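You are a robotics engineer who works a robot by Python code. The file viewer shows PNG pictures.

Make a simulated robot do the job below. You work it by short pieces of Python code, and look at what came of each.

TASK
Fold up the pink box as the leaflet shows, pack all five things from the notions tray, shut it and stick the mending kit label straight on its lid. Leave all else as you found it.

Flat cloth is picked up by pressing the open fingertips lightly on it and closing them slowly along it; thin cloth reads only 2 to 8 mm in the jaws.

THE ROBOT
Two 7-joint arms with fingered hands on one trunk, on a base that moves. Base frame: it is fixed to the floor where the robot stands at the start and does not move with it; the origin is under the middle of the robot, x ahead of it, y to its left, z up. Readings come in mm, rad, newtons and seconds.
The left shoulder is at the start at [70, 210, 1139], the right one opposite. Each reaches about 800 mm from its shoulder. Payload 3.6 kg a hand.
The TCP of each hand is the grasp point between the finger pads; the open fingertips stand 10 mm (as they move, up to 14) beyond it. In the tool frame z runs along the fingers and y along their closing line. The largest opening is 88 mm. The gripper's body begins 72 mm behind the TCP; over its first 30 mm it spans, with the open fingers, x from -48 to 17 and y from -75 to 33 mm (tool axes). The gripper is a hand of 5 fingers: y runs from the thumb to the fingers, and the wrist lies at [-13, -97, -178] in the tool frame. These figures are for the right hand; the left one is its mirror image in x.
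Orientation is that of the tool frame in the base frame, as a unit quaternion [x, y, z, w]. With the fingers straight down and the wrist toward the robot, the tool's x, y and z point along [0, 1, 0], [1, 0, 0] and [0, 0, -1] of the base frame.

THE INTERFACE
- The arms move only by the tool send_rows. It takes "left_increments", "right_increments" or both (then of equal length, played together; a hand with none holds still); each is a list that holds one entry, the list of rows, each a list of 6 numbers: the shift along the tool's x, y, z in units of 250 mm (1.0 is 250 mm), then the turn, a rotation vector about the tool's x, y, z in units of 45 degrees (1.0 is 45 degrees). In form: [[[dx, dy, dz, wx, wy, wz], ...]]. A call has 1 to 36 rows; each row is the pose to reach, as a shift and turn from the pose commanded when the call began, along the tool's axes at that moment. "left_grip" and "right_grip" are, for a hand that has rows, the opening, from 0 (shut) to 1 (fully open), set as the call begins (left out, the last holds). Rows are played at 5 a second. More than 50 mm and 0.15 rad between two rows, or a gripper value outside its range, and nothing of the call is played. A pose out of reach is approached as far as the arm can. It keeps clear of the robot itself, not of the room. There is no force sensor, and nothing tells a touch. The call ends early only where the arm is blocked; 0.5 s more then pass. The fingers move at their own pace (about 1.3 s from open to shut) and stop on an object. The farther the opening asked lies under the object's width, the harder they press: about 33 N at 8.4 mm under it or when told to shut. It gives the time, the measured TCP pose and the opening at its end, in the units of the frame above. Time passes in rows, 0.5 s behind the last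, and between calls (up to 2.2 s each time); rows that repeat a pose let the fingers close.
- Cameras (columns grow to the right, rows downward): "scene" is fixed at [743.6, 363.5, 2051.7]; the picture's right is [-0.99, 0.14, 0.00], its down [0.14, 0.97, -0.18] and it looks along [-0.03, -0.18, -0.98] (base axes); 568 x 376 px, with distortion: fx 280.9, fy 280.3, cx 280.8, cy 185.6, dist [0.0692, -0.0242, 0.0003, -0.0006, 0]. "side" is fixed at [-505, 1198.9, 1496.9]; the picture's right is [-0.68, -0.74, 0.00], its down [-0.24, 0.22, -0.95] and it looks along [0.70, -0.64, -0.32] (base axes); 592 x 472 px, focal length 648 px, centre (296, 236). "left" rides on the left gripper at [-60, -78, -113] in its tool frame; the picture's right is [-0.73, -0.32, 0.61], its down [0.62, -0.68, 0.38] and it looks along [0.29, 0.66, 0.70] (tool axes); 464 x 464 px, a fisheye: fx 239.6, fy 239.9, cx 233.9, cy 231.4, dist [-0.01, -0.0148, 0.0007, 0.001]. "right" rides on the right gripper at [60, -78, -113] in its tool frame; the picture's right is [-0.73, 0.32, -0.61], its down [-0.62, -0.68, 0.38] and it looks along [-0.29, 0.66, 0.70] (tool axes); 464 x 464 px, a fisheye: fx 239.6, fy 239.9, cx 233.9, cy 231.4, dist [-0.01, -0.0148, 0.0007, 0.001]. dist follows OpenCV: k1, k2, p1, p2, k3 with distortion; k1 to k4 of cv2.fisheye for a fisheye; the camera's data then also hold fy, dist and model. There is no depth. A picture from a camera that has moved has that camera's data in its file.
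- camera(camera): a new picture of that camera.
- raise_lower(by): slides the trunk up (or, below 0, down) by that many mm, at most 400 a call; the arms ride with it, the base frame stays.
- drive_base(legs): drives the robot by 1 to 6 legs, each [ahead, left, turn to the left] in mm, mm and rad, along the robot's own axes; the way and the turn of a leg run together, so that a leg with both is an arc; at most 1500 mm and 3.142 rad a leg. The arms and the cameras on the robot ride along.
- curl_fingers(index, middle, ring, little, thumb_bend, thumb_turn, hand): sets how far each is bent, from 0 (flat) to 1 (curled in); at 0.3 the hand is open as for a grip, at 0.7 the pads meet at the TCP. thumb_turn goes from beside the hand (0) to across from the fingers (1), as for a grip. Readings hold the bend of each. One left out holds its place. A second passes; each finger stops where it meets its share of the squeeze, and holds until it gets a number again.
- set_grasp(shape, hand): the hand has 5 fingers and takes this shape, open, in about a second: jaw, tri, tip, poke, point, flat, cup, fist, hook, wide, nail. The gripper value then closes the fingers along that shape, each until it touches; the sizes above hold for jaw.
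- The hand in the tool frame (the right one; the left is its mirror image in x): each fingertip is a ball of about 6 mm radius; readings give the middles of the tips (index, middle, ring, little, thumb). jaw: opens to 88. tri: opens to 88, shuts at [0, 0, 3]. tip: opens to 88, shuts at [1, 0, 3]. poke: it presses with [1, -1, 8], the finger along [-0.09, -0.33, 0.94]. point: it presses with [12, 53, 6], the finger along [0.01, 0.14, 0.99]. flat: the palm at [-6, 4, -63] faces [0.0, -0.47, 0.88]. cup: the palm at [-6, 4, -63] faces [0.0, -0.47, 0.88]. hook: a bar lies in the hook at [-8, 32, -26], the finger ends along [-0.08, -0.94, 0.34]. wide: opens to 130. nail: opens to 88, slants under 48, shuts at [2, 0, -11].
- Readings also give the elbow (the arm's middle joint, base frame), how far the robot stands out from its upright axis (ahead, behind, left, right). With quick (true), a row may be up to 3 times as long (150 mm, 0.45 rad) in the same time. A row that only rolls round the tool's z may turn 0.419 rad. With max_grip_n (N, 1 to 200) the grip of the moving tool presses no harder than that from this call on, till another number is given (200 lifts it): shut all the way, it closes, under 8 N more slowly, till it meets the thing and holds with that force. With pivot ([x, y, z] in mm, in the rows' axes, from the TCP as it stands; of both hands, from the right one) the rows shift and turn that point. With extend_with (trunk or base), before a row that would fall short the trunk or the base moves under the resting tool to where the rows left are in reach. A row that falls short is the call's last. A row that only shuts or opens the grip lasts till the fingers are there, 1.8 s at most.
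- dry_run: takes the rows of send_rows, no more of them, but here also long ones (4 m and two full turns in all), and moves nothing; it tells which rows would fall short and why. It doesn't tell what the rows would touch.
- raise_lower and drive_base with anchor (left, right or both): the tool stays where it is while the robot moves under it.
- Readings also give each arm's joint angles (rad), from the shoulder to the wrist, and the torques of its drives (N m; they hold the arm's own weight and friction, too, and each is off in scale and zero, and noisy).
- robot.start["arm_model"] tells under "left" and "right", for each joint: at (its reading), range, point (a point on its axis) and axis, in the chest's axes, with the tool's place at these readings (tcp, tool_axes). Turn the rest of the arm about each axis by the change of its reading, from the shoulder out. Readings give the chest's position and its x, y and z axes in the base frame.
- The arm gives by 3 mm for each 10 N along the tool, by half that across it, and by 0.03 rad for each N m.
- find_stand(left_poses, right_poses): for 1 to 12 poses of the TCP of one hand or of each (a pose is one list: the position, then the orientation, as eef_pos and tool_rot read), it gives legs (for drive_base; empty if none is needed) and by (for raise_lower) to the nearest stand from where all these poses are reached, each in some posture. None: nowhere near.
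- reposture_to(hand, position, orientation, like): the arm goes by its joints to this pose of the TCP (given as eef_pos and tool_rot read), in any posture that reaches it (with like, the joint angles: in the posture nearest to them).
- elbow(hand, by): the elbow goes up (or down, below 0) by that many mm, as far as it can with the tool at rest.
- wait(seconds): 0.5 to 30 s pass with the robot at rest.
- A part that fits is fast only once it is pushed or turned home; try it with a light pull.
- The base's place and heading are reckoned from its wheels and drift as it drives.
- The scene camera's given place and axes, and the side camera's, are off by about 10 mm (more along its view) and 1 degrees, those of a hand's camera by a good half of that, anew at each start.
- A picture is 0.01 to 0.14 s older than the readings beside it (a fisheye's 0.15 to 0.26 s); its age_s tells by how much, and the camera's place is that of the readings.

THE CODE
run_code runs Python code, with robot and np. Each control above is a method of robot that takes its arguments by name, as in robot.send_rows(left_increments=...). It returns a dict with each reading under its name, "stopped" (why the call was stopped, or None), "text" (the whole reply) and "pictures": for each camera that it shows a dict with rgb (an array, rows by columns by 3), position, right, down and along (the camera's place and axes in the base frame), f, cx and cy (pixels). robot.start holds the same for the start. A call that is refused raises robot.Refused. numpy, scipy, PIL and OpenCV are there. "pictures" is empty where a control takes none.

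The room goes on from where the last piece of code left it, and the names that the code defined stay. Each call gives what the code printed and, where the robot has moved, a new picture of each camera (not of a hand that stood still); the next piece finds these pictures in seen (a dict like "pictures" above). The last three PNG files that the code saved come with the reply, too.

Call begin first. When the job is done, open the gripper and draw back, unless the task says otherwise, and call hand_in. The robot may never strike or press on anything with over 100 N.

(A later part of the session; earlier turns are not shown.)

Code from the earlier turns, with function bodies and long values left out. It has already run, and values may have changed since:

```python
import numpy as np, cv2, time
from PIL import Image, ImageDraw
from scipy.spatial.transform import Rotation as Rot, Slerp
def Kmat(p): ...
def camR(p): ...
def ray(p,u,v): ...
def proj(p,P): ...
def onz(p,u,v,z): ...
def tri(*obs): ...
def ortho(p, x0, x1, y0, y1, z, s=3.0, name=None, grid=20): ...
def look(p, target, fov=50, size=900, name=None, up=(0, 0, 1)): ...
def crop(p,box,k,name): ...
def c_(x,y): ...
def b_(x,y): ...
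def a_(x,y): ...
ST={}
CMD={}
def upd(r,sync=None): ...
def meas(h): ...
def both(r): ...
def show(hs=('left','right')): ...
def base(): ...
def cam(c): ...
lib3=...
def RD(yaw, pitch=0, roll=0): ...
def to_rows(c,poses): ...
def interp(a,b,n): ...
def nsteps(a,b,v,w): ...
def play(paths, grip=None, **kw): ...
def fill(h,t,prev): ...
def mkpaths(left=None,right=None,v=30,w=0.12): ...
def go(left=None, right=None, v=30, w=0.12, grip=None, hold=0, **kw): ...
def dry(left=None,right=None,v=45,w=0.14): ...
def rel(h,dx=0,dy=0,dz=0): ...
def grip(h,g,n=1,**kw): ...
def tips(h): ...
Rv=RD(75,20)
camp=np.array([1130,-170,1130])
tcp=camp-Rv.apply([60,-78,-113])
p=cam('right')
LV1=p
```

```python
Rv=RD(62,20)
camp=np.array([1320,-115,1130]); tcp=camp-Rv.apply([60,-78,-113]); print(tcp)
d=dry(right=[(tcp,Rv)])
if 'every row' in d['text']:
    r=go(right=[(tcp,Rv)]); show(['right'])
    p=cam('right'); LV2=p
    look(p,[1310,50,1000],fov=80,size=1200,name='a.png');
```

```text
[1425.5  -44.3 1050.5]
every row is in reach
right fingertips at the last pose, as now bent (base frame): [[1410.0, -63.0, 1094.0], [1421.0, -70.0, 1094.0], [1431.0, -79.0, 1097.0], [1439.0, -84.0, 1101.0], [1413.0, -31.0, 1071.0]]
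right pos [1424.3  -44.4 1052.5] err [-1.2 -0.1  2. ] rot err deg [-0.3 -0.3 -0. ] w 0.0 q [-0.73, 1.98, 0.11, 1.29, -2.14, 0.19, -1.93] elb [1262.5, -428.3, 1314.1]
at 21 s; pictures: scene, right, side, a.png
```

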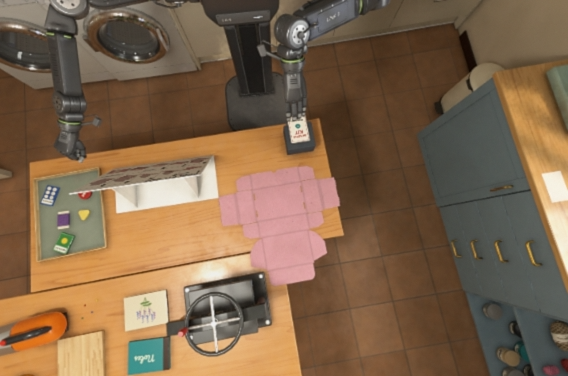

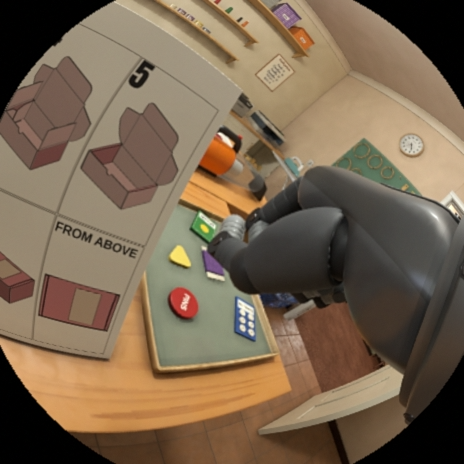

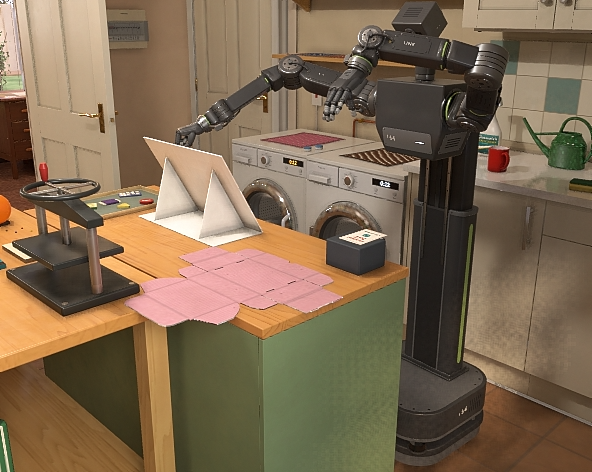

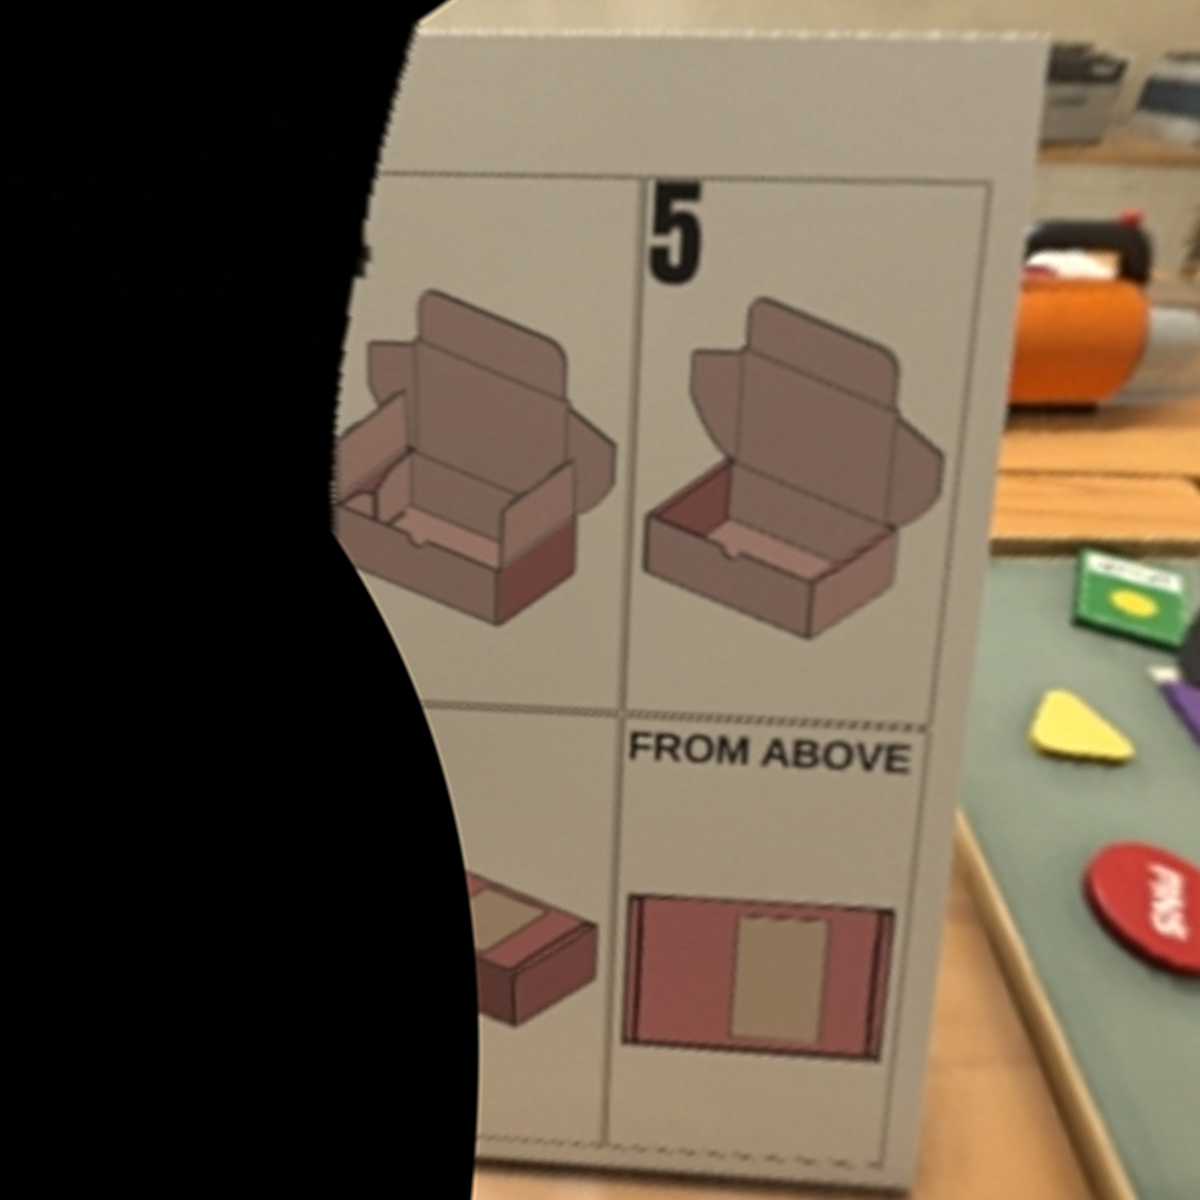

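```python
Rv=RD(66,20)
camp=np.array([1250,-130,1100]); tcp=camp-Rv.apply([60,-78,-113]); print(tcp)
r=go(right=[(tcp,Rv)]); show(['right'])
p=cam('right'); LV3=p
look(p,[1280,50,985],fov=75,size=1200,name='a.png');
# rectify
A,_=tri((LV2,109,360),(LV1,242,366)); print(A,_)
def planeview(p,O,ex,ey,w,h,s,name):
    U,V=np.meshgrid(np.arange(0,w,1/s),np.arange(h,0,-1/s))
    P=np.array(O)+np.outer(U.ravel(),ex)+np.outer(V.ravel(),ey); uv=proj(p,P).astype(np.float32)
    im=cv2.remap(p['rgb'],uv[:,0].reshape(U.shape),uv[:,1].reshape(U.shape),cv2.INTER_CUBIC); Image.fromarray(im).save(name); return im
ey=np.array([0,np.sin(np.radians(29)),np.cos(np.radians(29))])
planeview(LV2,A-[110,0,0],[1,0,0],ey,120,150,8,'b.png');
```

```text
[1350.3  -52.1 1020.5]
right pos [1350.2  -53.9 1020.7] err [-0.1 -1.8  0.2] rot err deg [ 0.1 -0.  -0. ] w 0.0 q [-0.74, 1.78, 0.31, 1.58, -2.54, 0.43, -1.79] elb [1278.3, -468.2, 1272.6]
[1405.8  -56.9  867.8] [0.3 0.3]
at 22 s; pictures: scene, right, side, a.png, b.png
```

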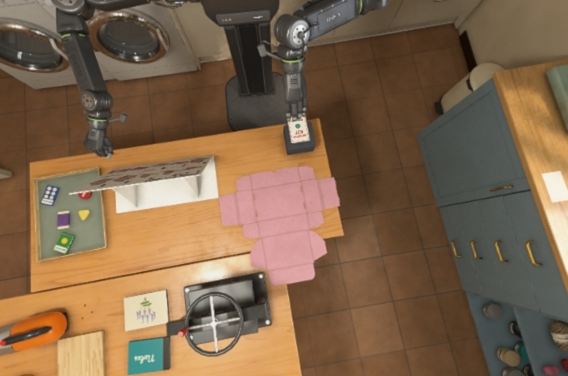

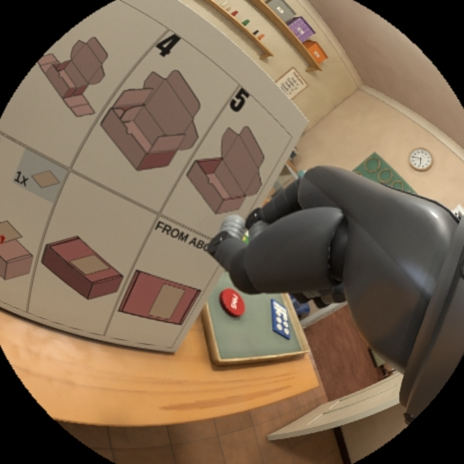

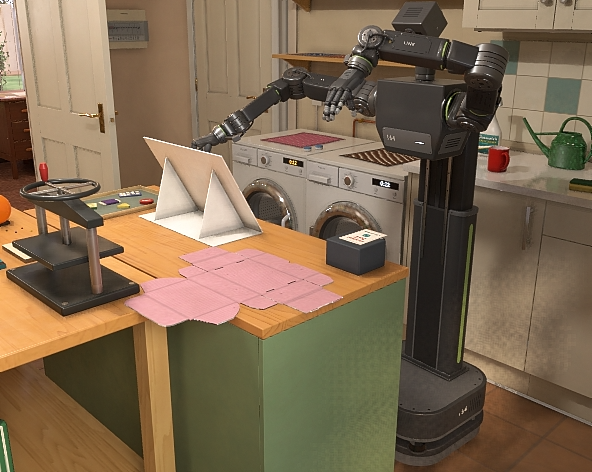

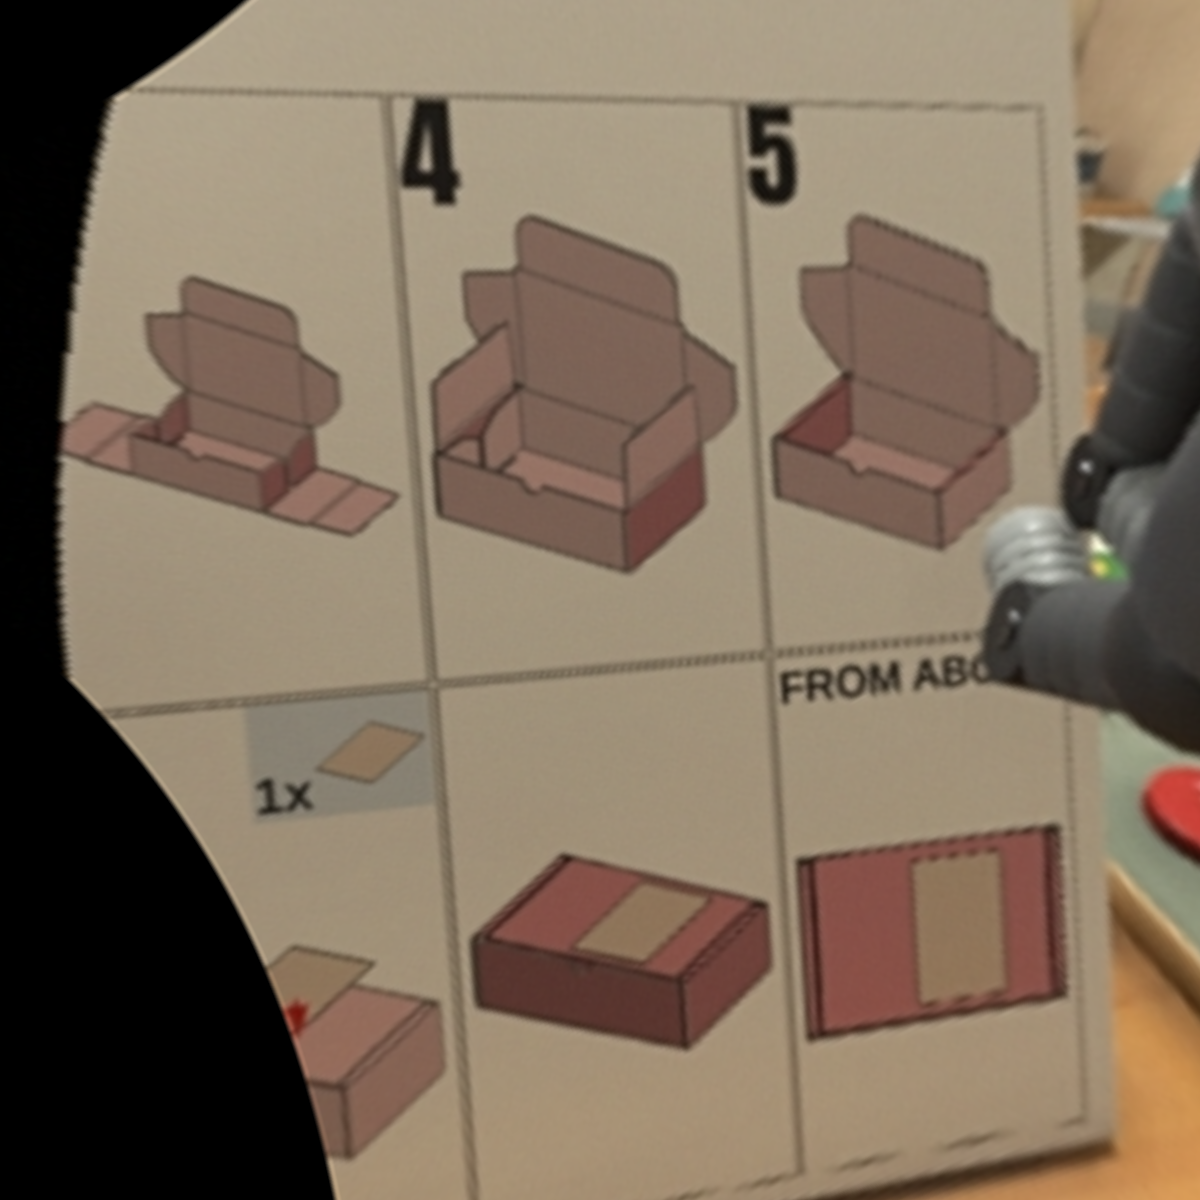

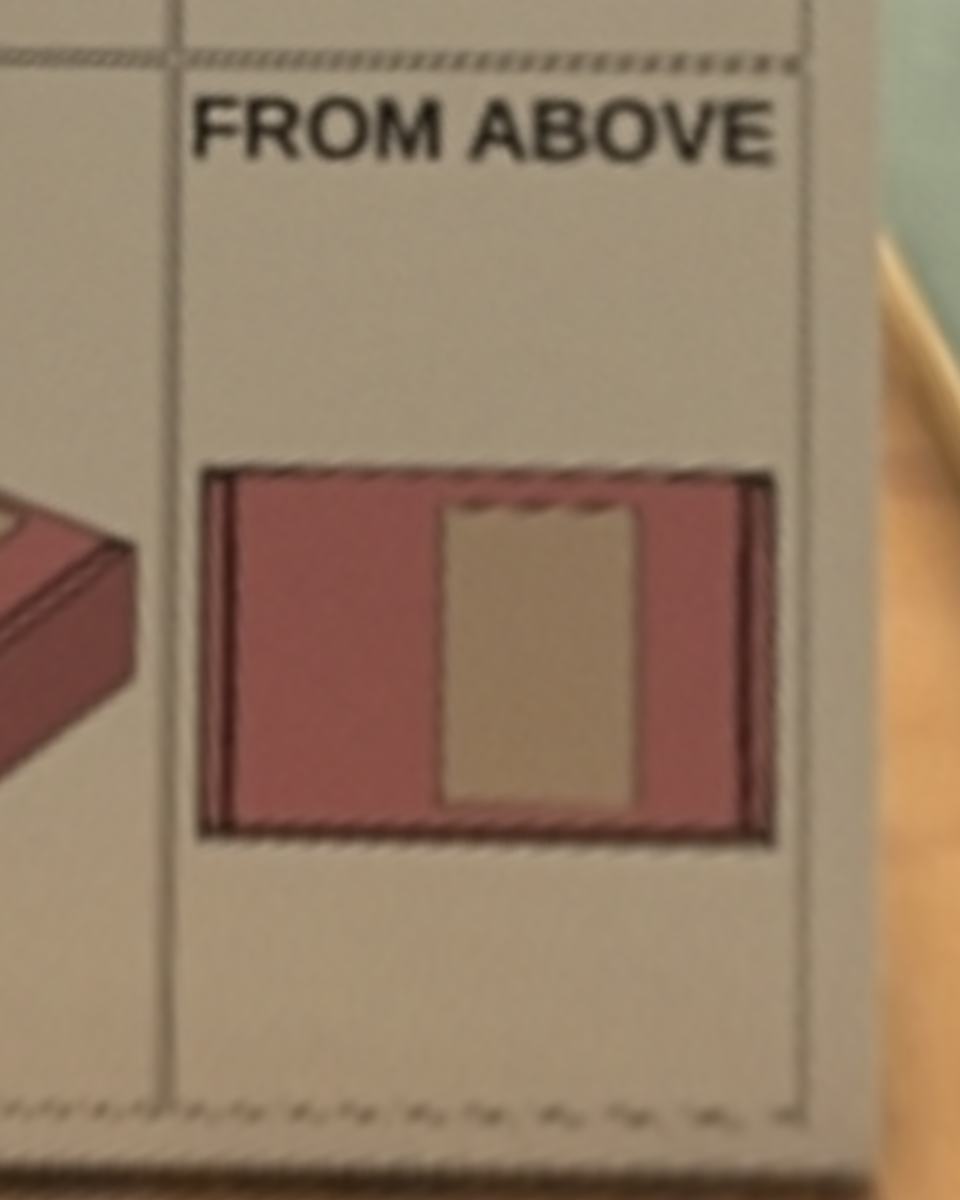

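```python
lib4 = r'''
from scipy.optimize import least_squares
AM=robot.start['arm_model']
def chest():
    return np.array(ST['chest position'],float),np.array(ST['chest axes'],float).T
def fk(h,q,allp=False):
    m=AM[h]; R=np.eye(3); t=np.zeros(3); pts=[]
    for i in range(7):
        a=np.array(m['axis'][i]); a=a/np.linalg.norm(a); p=np.array(m['point'][i]); pts.append(R@p+t)
        th=q[i]-m['at'][i]; K=np.array([[0,-a[2],a[1]],[a[2],0,-a[0]],[-a[1],a[0],0]])
        Ri=np.eye(3)+np.sin(th)*K+(1-np.cos(th))*K@K
        t=R@(p-Ri@p)+t; R=R@Ri
    P=R@np.array(m['tcp'])+t; A=R@np.array(m['tool_axes']).T
    return (P,A,np.array(pts)) if allp else (P,A)
def fkw(h,q,C=None):
    c,Rc=C or chest(); P,A,pts=fk(h,q,True); return c+Rc@P,Rot.from_matrix(Rc@A),c+pts@Rc.T
def ik(h,p,R,q0,C=None,marg=0.05,reg=0.5):
    c,Rc=C or chest(); pt=Rc.T@(np.array(p,float)-c); Rt=Rc.T@R.as_matrix(); rg=np.array(AM[h]['range'])
    lo,hi=rg[:,0]+marg,rg[:,1]-marg; q0=np.clip(q0,lo+1e-3,hi-1e-3)
    def f(q):
        P,A=fk(h,q); return np.r_[P-pt,200*Rot.from_matrix(A@Rt.T).as_rotvec(),reg*(q-q0)]
    s=least_squares(f,q0,bounds=(lo,hi),max_nfev=60); e=s.fun
    return s.x,np.linalg.norm(e[:6])
def qnow(h): return np.array(ST[h+'_joint angles'])
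'''
open('lib4.py','w').write(lib4); exec(lib4)
for h in ('left','right'):
    P,R,pts=fkw(h,qnow(h)); print(P-meas(h)[0],np.degrees((R*meas(h)[1].inv()).as_rotvec()),pts[3],ST[h+'_elbow'])
r=go(right=[rel('right',0,-60,100),([1080,-150,1233],RD(88))])
r=both(robot.drive_base(legs=[[-25,700,0]])); base()
r=both(robot.drive_base(legs=[[0,0,-ST['robot x, y, heading'][2]]])); base()
```

```text
[-1.8  0.7 -0.9] [ 0.1 -0.1 -0. ] [ 408.9 -282.1 1383.3] [410.7, -283.6, 1384.2]
[-1.1 -2.  -1.2] [-0.1 -0.1 -0.1] [1281.7 -467.  1271.1] [1278.3, -468.2, 1272.6]
t 29.8 base [57.1, -578.7, 1.531] chest [57.3, -577.9, 1238.6] out [601.0, 267.0, 437.0, 562.0] trunk [-773.0, 167.0]
t 33.8 base [56.5, -580.2, -0.004] chest [59.2, -579.6, 1238.6] out [601.0, 267.0, 437.0, 562.0] trunk [-773.0, 167.0]
at 34 s; pictures: scene, right, left, side
```

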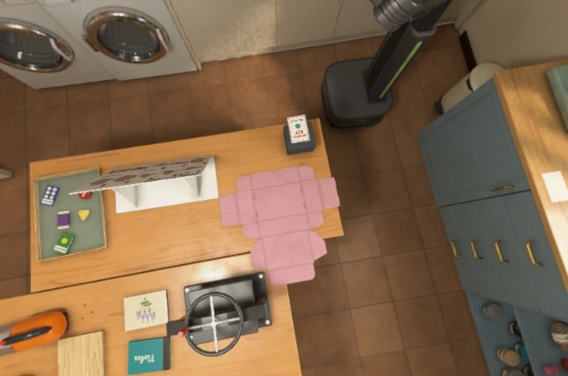

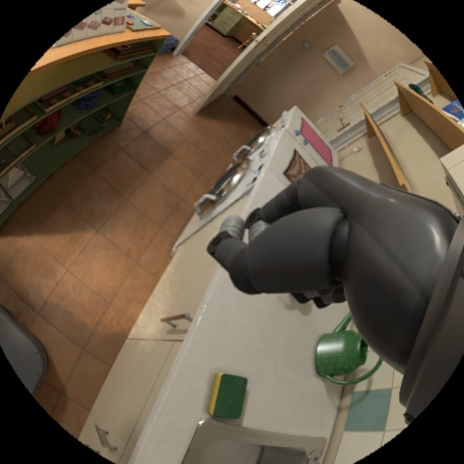

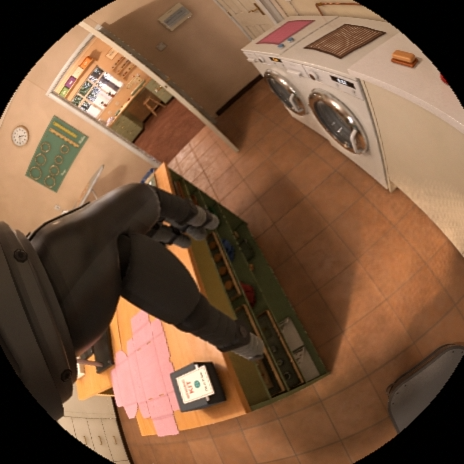

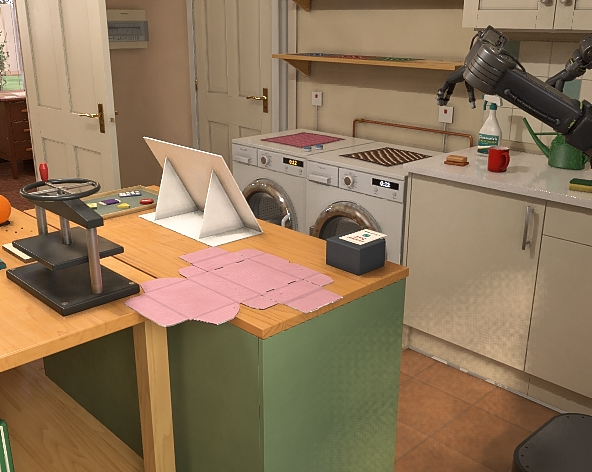

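```python
r=both(robot.drive_base(legs=[[40,790,0]])); base(); show()
# explore postures
C=(np.array([100,215,1200.]),np.eye(3))
rng=np.random.default_rng(0)
def sols(h,p,R,C=None,n=25):
    out=[]; rg=np.array(AM[h]['range'])
    for i in range(n):
        q,e=ik(h,p,R,rng.uniform(rg[:,0],rg[:,1]),C,reg=0.05)
        if e<1: 
            out.append((np.min(np.minimum(q-rg[:,0],rg[:,1]-q)),q,fkw(h,q,C)[2][3]))
    return sorted(out,key=lambda x:-x[0])
for h,p,R in (('right',[650,100,950],RD(30,10)),('left',[650,330,950],RD(-30,10))):
    for m,q,e in sols(h,p,R,C)[:10]: print(h,round(m,2),np.round(q,2).tolist(),e)
```

```text
t 38.5 base [96.5, 229.7, -0.003] chest [100.4, 230.5, 1238.2] out [601.0, 267.0, 438.0, 561.0] trunk [-773.0, 167.0]
left pos [ 635.5  344.8 1260.5] err [0. 0. 0.] rot err deg [0. 0. 0.] w 87.6 q [2.18, 0.64, -1.72, 1.75, 1.51, -1.41, 1.12] elb [386.3, 602.4, 1384.0]
right pos [ 545.9  -61.  1234.5] err [0. 0. 0.] rot err deg [0. 0. 0.] w 0.0 q [-0.21, 1.98, 0.63, 2.13, -1.48, 1.21, -2.32] elb [223.1, -255.1, 1367.9]
right 0.53 [1.39, 0.87, -1.64, 1.93, -2.33, 0.76, -2.31] [ 383.9 -211.8 1158.5]
right 0.53 [1.14, 0.86, -1.33, 1.93, 0.81, -0.89, 0.68] [ 373.1 -209.3 1113.9]
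right 0.52 [1.51, 0.86, -1.79, 1.93, -2.34, 0.71, -2.22] [ 388.8 -209.8 1179.3]
right 0.48 [1.05, 0.84, -1.21, 1.93, 0.8, -0.94, 0.62] [ 368.6 -205.6 1096. ]
right 0.42 [0.96, 0.82, -1.1, 1.93, -2.35, 0.98, -2.58] [ 364.1 -200.6 1078.7]
right 0.34 [1.85, 0.75, -2.23, 1.93, -2.45, 0.52, -1.88] [ 404.  -187.9 1247.8]
right 0.27 [0.76, 0.72, -0.83, 1.93, -2.39, 1.11, -2.74] [ 352.5 -180.1 1035.2]
right 0.21 [0.65, 0.62, -0.66, 1.93, 0.7, -1.2, 0.29] [ 344.2 -158.2 1005.5]
right 0.17 [0.61, 0.57, -0.59, 1.93, 0.68, -1.24, 0.24] [ 340.8 -147.   993.6]
right 0.17 [1.97, 0.67, -2.4, 1.93, 0.58, -0.44, 1.49] [ 410.1 -170.  1277. ]
left 0.59 [1.61, 0.84, -1.92, 1.93, 0.78, -0.66, 1.0] [ 393.4  636.5 1198.2]
left 0.59 [1.42, 0.87, -1.67, 1.93, 0.81, -0.75, 0.85] [ 385.2  641.9 1162.6]
left 0.59 [1.4, 0.87, -1.65, 1.93, 0.81, -0.76, 0.84] [ 384.3  642.1 1159. ]
left 0.53 [1.31, 0.87, -1.54, 1.93, -2.33, 0.8, -2.36] [ 380.6  642.4 1143.4]
left 0.5 [1.73, 0.81, -2.07, 1.93, 0.75, -0.59, 1.11] [ 398.5  629.8 1220.9]
left 0.14 [1.98, 0.65, -2.43, 1.93, -2.59, 0.43, -1.61] [ 411.2  596.9 1281.7]
left 0.05 [2.04, 0.59, -2.52, 1.93, 0.44, -0.4, 1.71] [ 414.4  583.1 1298.1]
at 38 s; pictures: scene, right, left, side
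```

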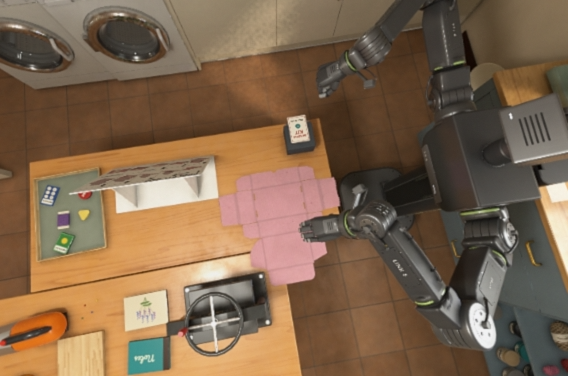

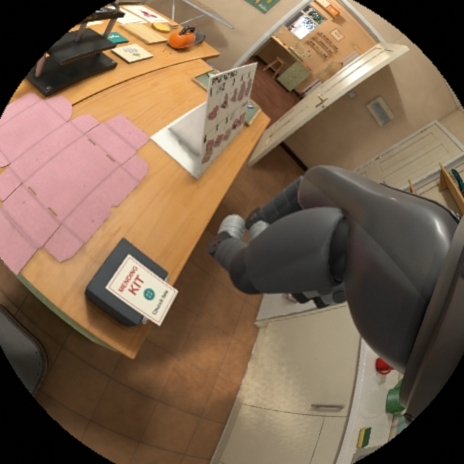

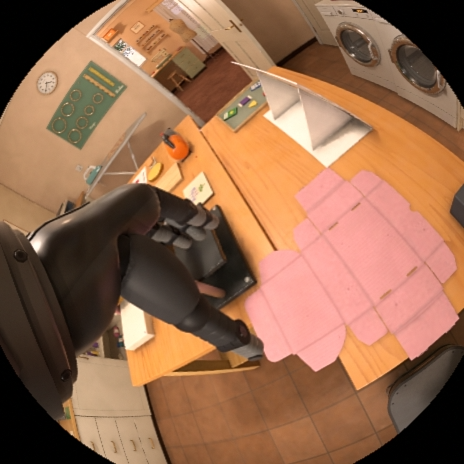

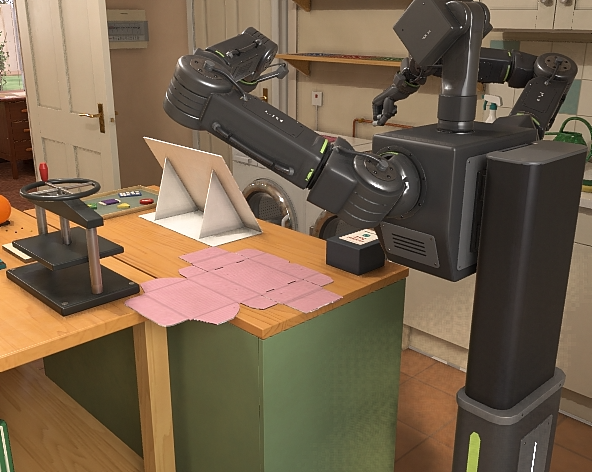

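```python
r=go(left=[([630,440,1200],RD(-20,10))])
r=both(robot.reposture_to(hand='right',position=[630,0,1200],orientation=RD(20,10).as_quat().tolist(),like=[1.6,0.87,-1.6,1.93,0.9,-0.8,0.85])); show(); base()
```

```text
left pos [ 629.   440.9 1197.7] err [0. 0. 0.] rot err deg [0. 0. 0.] w 87.6 q [2.14, 1.1, -1.86, 2.02, 1.43, -0.99, 0.67] elb [311.7, 700.8, 1314.2]
right pos [ 631.    -0.6 1198.8] err [0. 0. 0.] rot err deg [0. 0. 0.] w 0.0 q [1.78, 1.17, -1.41, 2.0, 1.39, -1.14, 0.56] elb [313.9, -250.1, 1271.3]
t 43.8 base [96.5, 229.7, -0.003] chest [100.6, 230.2, 1235.0] out [593.0, 267.0, 542.0, 549.0] trunk [-773.0, 167.0]
at 44 s; pictures: scene, right, left, side
```

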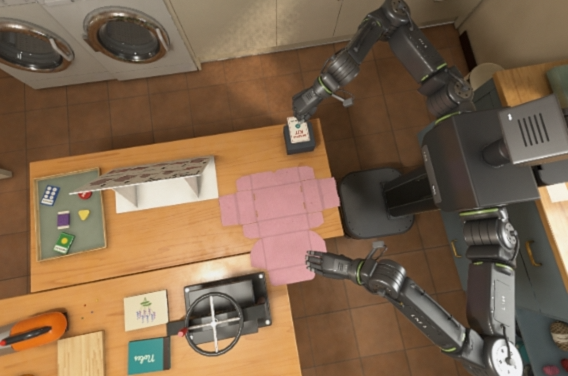

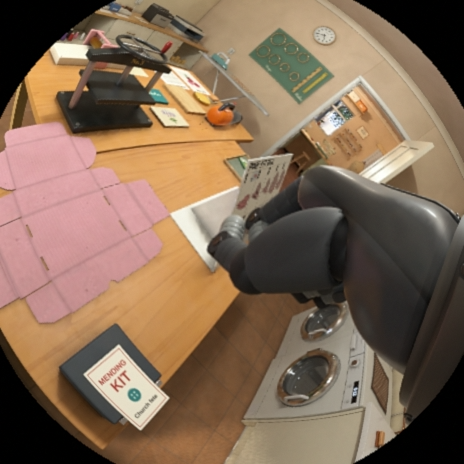

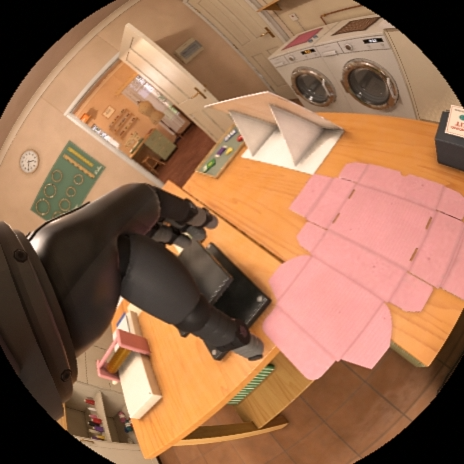

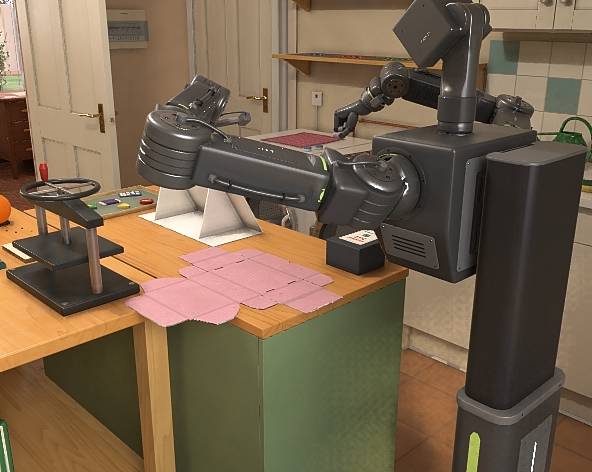

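```python
upd(robot.set_grasp(shape='fist',hand='left'))
def shot(h):
    upd(robot.wait(seconds=0.5)); p=dict(cam(h)); p['hand']=h; p['tool']=meas(h); return p
CAL=[]
rposes=[([650,80,1050],RD(20,0)),([700,100,1000],RD(45,-10)),([640,160,1000],RD(0,-10)),([740,130,1080],RD(30,-15,15)),([660,60,1060],RD(70,5,-10)),([720,180,960],RD(20,5,-15)),([600,100,1100],RD(-10,0,10))]
lposes=[([650,340,1050],RD(-20,0)),([700,330,1000],RD(-45,-10)),([640,270,1000],RD(0,-10)),([740,300,1080],RD(-30,-15,-15)),([660,360,1060],RD(-70,5,10)),([720,250,960],RD(-20,5,15)),([600,330,1100],RD(10,0,-10))]
go(left=[([600,520,1200],RD(-10,10))])
for P in rposes:
    r=go(right=[P]); CAL.append(shot('right')); show(['right'])
go(right=[([600,-70,1200],RD(10,10))])
for P in lposes:
    r=go(left=[P]); CAL.append(shot('left')); show(['left'])
go(left=[([600,450,1150],RD(-20,10))])
W=Image.new('RGB',(464*4,464*2))
for i,p in enumerate(CAL[:4]+CAL[7:11]): W.paste(Image.fromarray(p['rgb']),(464*(i%4),464*(i//4)))
W.save('a.png'); base()
```

```text
right pos [ 651.    78.5 1051.3] err [ 1.  -1.5  1.3] rot err deg [-0.1 -0.1  0.2] w 0.0 q [1.54, 0.89, -1.57, 1.92, 1.1, -1.07, 0.79] elb [385.7, -199.5, 1230.5]
right pos [ 700.9   99.4 1000.9] err [ 0.9 -0.6  0.9] rot err deg [-0.2  0.2  0. ] w 0.0 q [1.47, 0.63, -1.56, 1.4, 1.5, -1.04, -0.02] elb [433.2, -136.1, 1211.1]
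right pos [ 639.9  159.7 1001. ] err [-0.1 -0.3  1. ] rot err deg [-0.2 -0.2 -0.1] w 0.0 q [1.59, 0.54, -1.76, 1.76, 1.09, -1.26, 1.34] elb [449.8, -110.7, 1243.9]
right pos [ 739.3  131.2 1081.8] err [-0.7  1.2  1.8] rot err deg [-0.5 -0.2  0.1] w 0.0 q [1.58, 0.42, -1.48, 0.99, 1.72, -1.25, 0.14] elb [463.5, -76.5, 1248.5]
right pos [ 659.    59.  1061.2] err [-1.  -1.   1.2] rot err deg [-0.3 -0.  -0.1] w 0.0 q [1.42, 0.96, -1.41, 1.71, 1.72, -0.9, -0.6] elb [366.8, -214.5, 1219.6]
right pos [719.1 179.4 960.1] err [-0.9 -0.6  0.1] rot err deg [-0.2 -0.  -0.1] w 0.0 q [1.29, 0.41, -1.55, 1.53, 0.58, -1.16, 0.9] elb [448.0, -78.5, 1163.3]
right pos [ 602.2  100.9 1101.1] err [2.2 0.9 1.1] rot err deg [-0.4 -0.2  0. ] w 0.0 q [1.86, 0.87, -1.79, 2.17, 1.07, -1.28, 1.64] elb [382.0, -193.9, 1296.8]
left pos [ 650.9  340.3 1051.5] err [0.9 0.3 1.5] rot err deg [ 0.1 -0.2 -0.2] w 80.4 q [1.82, 0.73, -1.93, 1.89, 1.13, -0.91, 1.01] elb [410.6, 624.4, 1298.0]
left pos [ 701.7  329.5 1001.6] err [ 1.7 -0.5  1.6] rot err deg [ 0.1 -0.  -0. ] w 80.4 q [1.65, 0.52, -1.86, 1.37, 1.67, -0.86, 0.04] elb [447.5, 570.6, 1258.3]
left pos [ 639.3  269.4 1001. ] err [-0.7 -0.6  1. ] rot err deg [ 0.2 -0.2 -0.1] w 80.4 q [1.79, 0.38, -2.02, 1.71, 1.22, -1.08, 1.47] elb [460.3, 531.8, 1296.7]
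left pos [ 740.8  298.7 1079.3] err [ 0.8 -1.3 -0.7] rot err deg [ 0.2 -0.1 -0.1] w 80.4 q [1.66, 0.34, -1.67, 0.94, 1.87, -1.15, 0.15] elb [467.0, 515.0, 1268.6]
left pos [ 659.5  358.6 1062.2] err [-0.5 -1.4  2.2] rot err deg [ 0.  -0.3 -0.2] w 80.4 q [1.57, 0.87, -1.62, 1.72, 1.72, -0.78, -0.5] elb [389.3, 656.9, 1243.6]
left pos [719.5 248.5 962. ] err [-0.5 -1.5  2. ] rot err deg [ 0.  -0.  -0.2] w 80.4 q [1.44, 0.3, -1.75, 1.46, 0.68, -1.1, 1.04] elb [464.4, 504.7, 1193.8]
left pos [ 599.2  327.7 1101.2] err [-0.8 -2.3  1.2] rot err deg [-0.  -0.  -0.1] w 80.4 q [1.98, 0.73, -1.93, 2.14, 1.1, -1.22, 1.77] elb [398.9, 624.1, 1331.7]
t 83.6 base [96.5, 229.7, -0.003] chest [101.2, 230.5, 1245.8] out [528.0, 267.0, 560.0, 573.0] trunk [-779.0, 161.0]
at 84 s; pictures: scene, right, left, side, a.png
```

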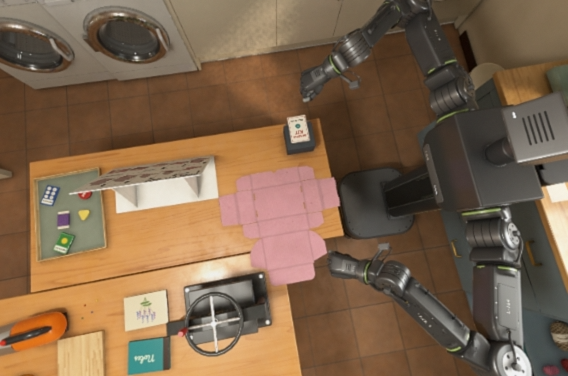

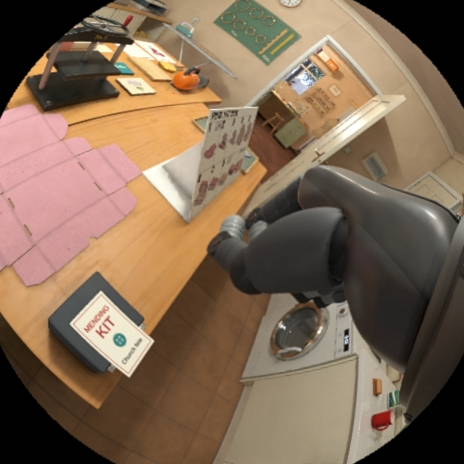

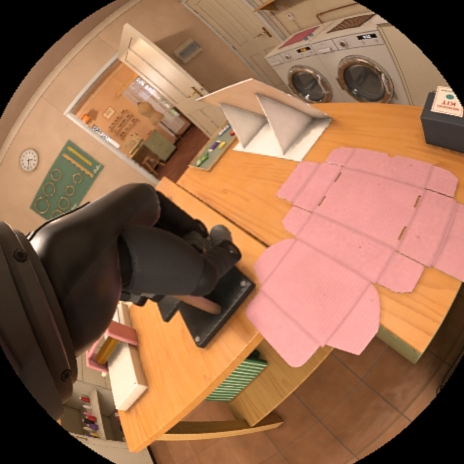

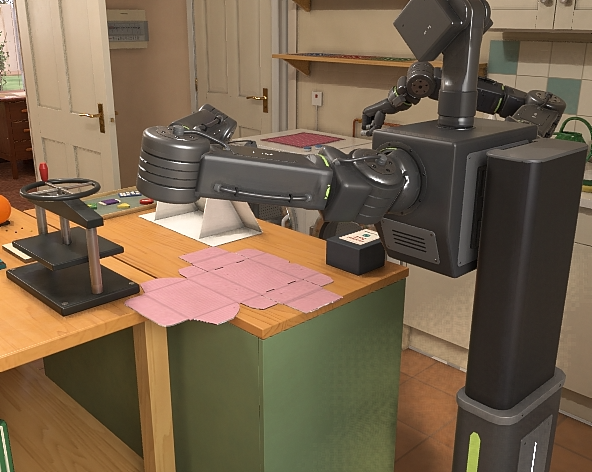

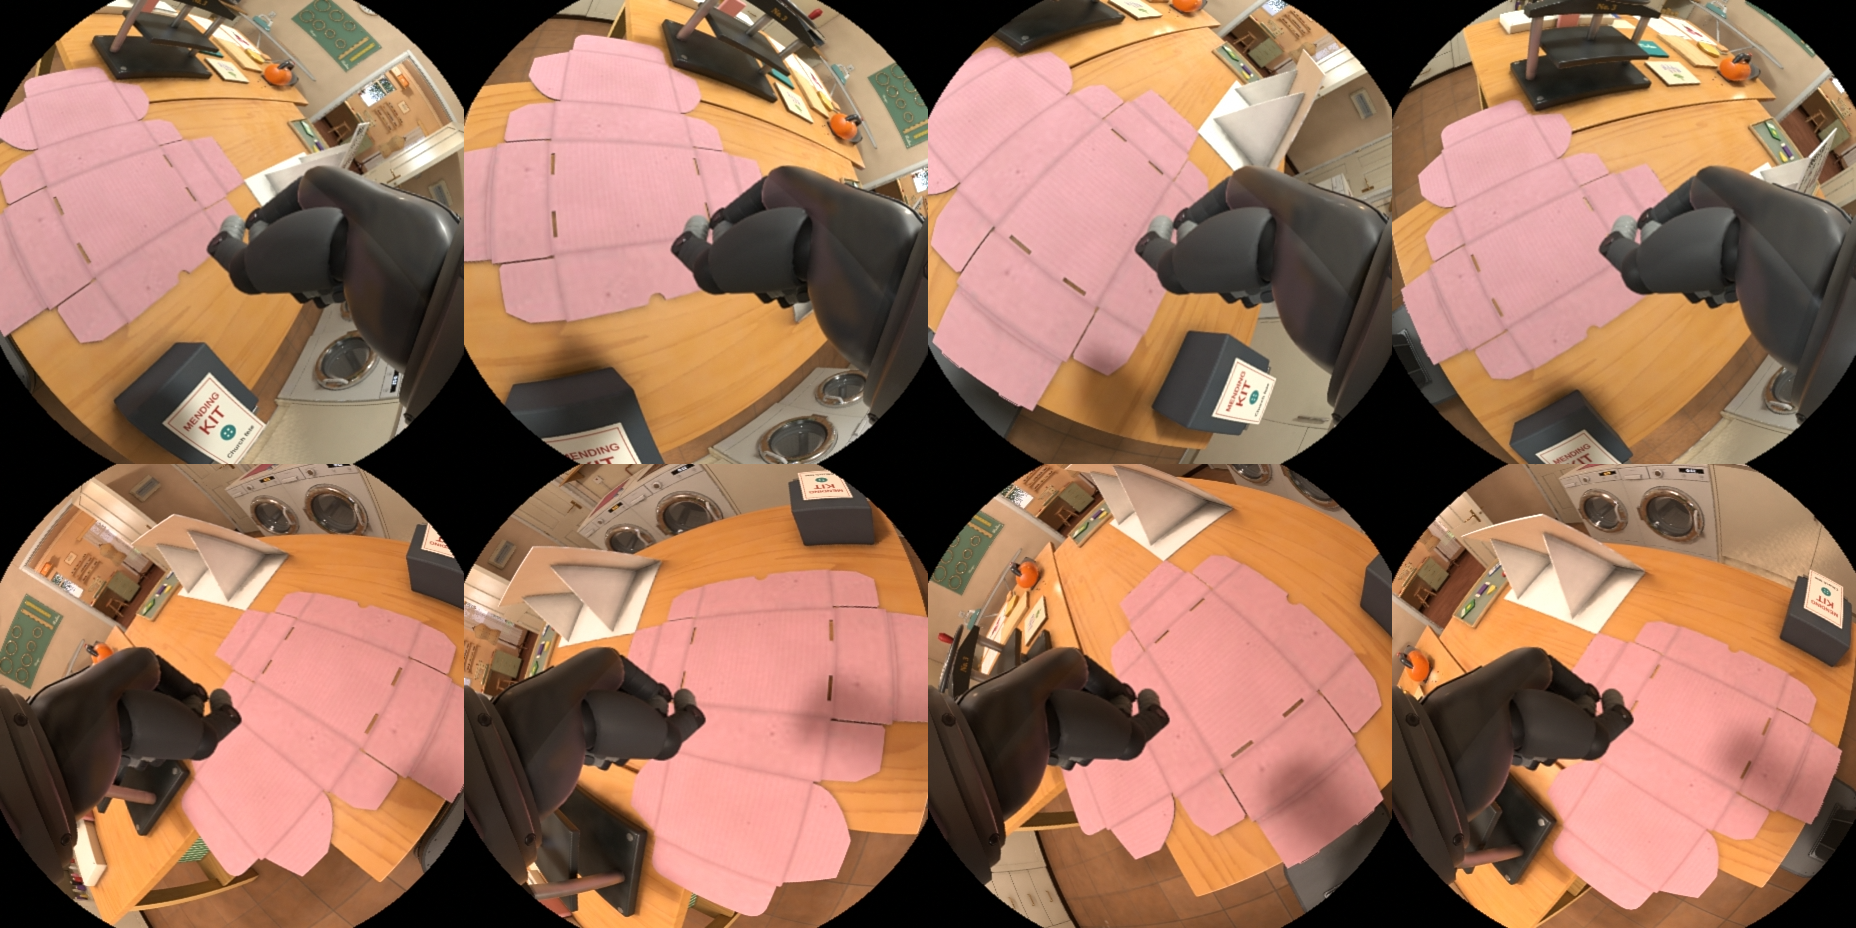

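```python
import pickle
X0,X1,Y0,Y1,S=440,1040,30,620,2.0
def handmask(p):
    m=np.ones((464,464),np.uint8)*255
    yy,xx=np.mgrid[:464,:464]; m[np.hypot(xx-233.9,yy-231.4)>255]=0
    poly=np.array([[195,240],[225,205],[300,155],[464,180],[464,464],[390,440],[335,320],[240,305]])
    if p['hand']=='left': poly=poly*[-1,1]+[464,0]; poly[:,1]+=8
    cv2.fillPoly(m,[poly.astype(np.int32)],0); m=cv2.erode(m,np.ones((9,9),np.uint8)); return m
def orthoarr(p,img,z):
    xs=np.arange(X0,X1,1/S); ys=np.arange(Y1,Y0,-1/S); X,Y=np.meshgrid(xs,ys)
    uv=proj(p,np.c_[X.ravel(),Y.ravel(),np.full(X.size,z)]).astype(np.float32)
    return cv2.remap(img,uv[:,0].reshape(X.shape),uv[:,1].reshape(X.shape),cv2.INTER_LINEAR)
def feat(rgb):
    f=rgb.astype(np.float32); return (f[...,2]+5)/(f[...,0]+5)
ZP=856
O=[cv2.GaussianBlur(orthoarr(p,feat(p['rgb']),ZP),(0,0),1.5) for p in CAL]; M=[orthoarr(p,handmask(p),ZP) for p in CAL]
obs=[];pts=[]
for ref in (1,9,2,8):
    cs=cv2.goodFeaturesToTrack(O[ref],40,0.03,30,mask=cv2.erode(M[ref],np.ones((50,50),np.uint8)),blockSize=15)
    for c in cs[:,0]:
        u,v=int(c[0]),int(c[1]); a=24; b=30
        if min(u,v)<a+b or u>O[0].shape[1]-a-b-1 or v>O[0].shape[0]-a-b-1: continue
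        P=np.array([X0+u/S,Y1-v/S,ZP])
        if any(np.linalg.norm(P-q)<10 for q in pts): continue
        T=O[ref][v-a:v+a+1,u-a:u+a+1]; o=[]
        for i in range(len(CAL)):
            Wn=O[i][v-a-b:v+a+b+1,u-a-b:u+a+b+1]; cc=cv2.matchTemplate(Wn,T,cv2.TM_CCOEFF_NORMED); _,mx,_,(x,y)=cv2.minMaxLoc(cc)
            if mx<0.9 or x in(0,2*b) or y in (0,2*b): continue
            if M[i][v+y-b-a:v+y-b+a,u+x-b-a:u+x-b+a].min()<255: continue
            dx=(cc[y,x-1]-cc[y,x+1])/(2*(cc[y,x-1]-2*cc[y,x]+cc[y,x+1])); dy=(cc[y-1,x]-cc[y+1,x])/(2*(cc[y-1,x]-2*cc[y,x]+cc[y+1,x]))
            Q=P+np.array([x+dx-b,-(y+dy-b),0])/S; o.append((i,len(pts),*proj(CAL[i],Q)[0]))
        if len(o)>=6: obs+=o; pts.append(P)
print(len(pts),len(obs))
obs=np.array(obs); pts=np.array(pts)
def corr(p,d):
    q=dict(p); R=camR(p); R2=R@Rot.from_rotvec(d[3:6]).as_matrix(); q['position']=np.array(p['position'])+R@d[:3]; q['right'],q['down'],q['along']=R2.T; return q
def res(x):
    D={'right':x[:6],'left':x[6:12]}; Pn=x[12:].reshape(-1,3); out=[]
    for i,p in enumerate(CAL):
        o=obs[obs[:,0]==i]
        if len(o): out.append((proj(corr(p,D[p['hand']]),Pn[o[:,1].astype(int)])-o[:,2:]).ravel())
    return np.r_[np.concatenate(out),x[[0,1,2,6,7,8]]/6*.5,x[[3,4,5,9,10,11]]/0.012*.5]
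x0=np.r_[np.zeros(12),pts.ravel()]
print('before',np.sqrt(np.mean(res(x0)**2)))
s=least_squares(res,x0,loss='soft_l1',f_scale=0.5,x_scale=np.r_[[1,1,1,.003,.003,.003]*2,np.ones(pts.size)])
print('after',np.sqrt(np.mean(res(s.x)**2)),np.median(abs(res(s.x))))
print(s.x[:3],np.degrees(s.x[3:6]).round(2).tolist(),s.x[6:9],np.degrees(s.x[9:12]).round(2).tolist())
print(s.x[12:].reshape(-1,3))
```

```text
73 585
before 3.959682817353065
after 1.0815003929461646 0.21986829099533622
[ 1.5  4.2 10. ] [0.21, 0.09, -0.5] [ 5.5 -3.9 -4. ] [-0.78, 0.74, -0.37]
[[877.9 398.2 865. ]
 [563.3 135.2 864.1]
 [627.6 258.9 864.1]
 [629.2 186.5 864.5]
 [565.2  89.6 864.5]
 [630.  159.5 864.1]
 [628.3 232.  864.3]
 [621.1 347.9 864.3]
 [896.2 288.8 865. ]
 [745.5  77.1 864.6]
 [720.   76.5 864.2]
 [829.5 351.7 865.5]
 [832.5 484.4 867.5]
 [624.5 138.6 864.2]
 [621.1 278.5 864.6]
 [829.2 237.3 864.3]
 [830.4 263.8 864.3]
 [629.8  72.6 864.7]
 [588.9  77.1 864.9]
 [875.8 455.9 867. ]
 [832.3 283.5 865.6]
 [893.6 333.6 865.3]
 [886.3 410.3 865.1]
 [819.4 493.9 860.6]
 [607.7 355.3 865.3]
 [920.8 528.7 847. ]
 [562.2 135.2 863.7]
 [560.3 281.5 864.2]
 [630.1 160.9 864.2]
 [629.2 186.4 864.2]
 [565.7  89.9 864.5]
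 [983.8 156.4 862.4]
 [628.2 233.4 864.1]
 [745.5  77.3 864.2]
 [560.5 327.  864.2]
 [832.6 164.9 863.1]
 [830.8 237.5 863.9]
 [620.9 349.1 863.5]
 [900.8 143.2 863.3]
 [831.  263.4 863.7]
 [720.6  76.3 864. ]
 [897.7 289.4 864. ]
 [624.5 139.9 863.7]
 [627.4 260.5 864.4]
 [621.2 279.6 863.7]
 [831.1 191.6 864.2]
 [575.7 387.  860.5]
 [899.8  97.8 863.5]
 [625.   73.6 864.4]
 [974.2 277.9 865.2]
 [836.7 145.  862.5]
 [560.  281.4 864.1]
 [837.9 494.3 865.2]
 [835.4 491.1 879.1]
 [821.2 478.2 866.1]
 [883.  490.1 864.4]
 [872.6 498.8 857.4]
 [974.8 414.6 848.7]
 [627.5 258.8 864.6]
 [627.9 232.9 863.9]
 [559.1 282.1 863.6]
 [569.5 451.6 863.5]
 [561.6 135.4 863.8]
 [629.1 187.7 864.1]
 [630.  160.6 863.6]
 [620.5 348.9 863.9]
 [560.1 326.9 863.6]
 [900.4 143.4 863.4]
 [624.2 139.9 864.4]
 [745.9  76.5 863.8]
 [720.5  76.  863.9]
 [831.5 191.4 864.1]
 [570.6 395.8 854.3]]
at 84 s; pictures: none, as the robot has not moved
```

```python
Pn=s.x[12:].reshape(-1,3); D={'right':s.x[:6],'left':s.x[6:12]}
err=np.array([np.linalg.norm(proj(corr(CAL[int(o[0])],D[CAL[int(o[0])]['hand']]),Pn[int(o[1])])[0]-o[2:]) for o in obs])
good=[j for j in range(len(Pn)) if np.sqrt(np.mean(err[obs[:,1]==j]**2))<0.7]
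keep=np.array([o[1] in good for o in obs])&(err<1.2); obs=obs[keep]; obs[:,1]=[good.index(j) for j in obs[:,1]]
x0=np.r_[s.x[:12],Pn[good].ravel()]
s=least_squares(res,x0,loss='soft_l1',f_scale=0.5,x_scale=np.r_[[1,1,1,.003,.003,.003]*2,np.ones(len(good)*3)])
print(len(good),np.sqrt(np.mean(res(s.x)**2)))
print(s.x[:3],np.degrees(s.x[3:6]).round(2).tolist(),s.x[6:9],np.degrees(s.x[9:12]).round(2).tolist(), np.median(s.x[12:].reshape(-1,3)[:,2]))
HE={'right':s.x[:6].copy(),'left':s.x[6:12].copy()}
pickle.dump(HE,open('he.pkl','wb'))
def shot(h,wait=True):
    if wait: upd(robot.wait(seconds=0.5))
    p=corr(dict(cam(h)),HE[h]); p['hand']=h; p['tool']=meas(h); return p
CC=[corr(p,HE[p['hand']]) for p in CAL]
X0,X1,Y0,Y1,S=460,1020,50,580,2.4
ims=np.array([orthoarr(p,p['rgb'],864) for p in CC]).astype(float); ms=np.array([orthoarr(p,handmask(p),864) for p in CC])>250
ims[~ms]=np.nan
for i in range(len(ims)): ims[i]*=np.array([220,150,160])/np.nanmedian(ims[i][700:900,500:800].reshape(-1,3),0)
mos=np.nan_to_num(np.nanmedian(ims,0)); mos=np.clip((mos-150)*1.5+130,0,255).astype(np.uint8)
I=Image.fromarray(mos); Dw=ImageDraw.Draw(I,'RGBA')
for x in range(460,1020,20): Dw.line([((x-X0)*S,0),((x-X0)*S,I.size[1])],fill=(0,0,255,35)); Dw.text(((x-X0)*S+2,2),str(x),fill=(0,0,0,255))
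for y in range(60,580,20): Dw.line([(0,(Y1-y)*S),(I.size[0],(Y1-y)*S)],fill=(0,0,255,35)); Dw.text((2,(Y1-y)*S+2),str(y),fill=(255,255,0,255))
I.save('a.png')
crop(CC[2],(0,150,260,430),4.5,'b.png');
```

```text
64 0.3127983140058159
[ 1.3  4.5 10. ] [0.24, 0.14, -0.51] [ 5.4 -3.8 -4.1] [-0.79, 0.76, -0.46] 864.2387150585391
at 84 s; pictures: a.png, b.png
```

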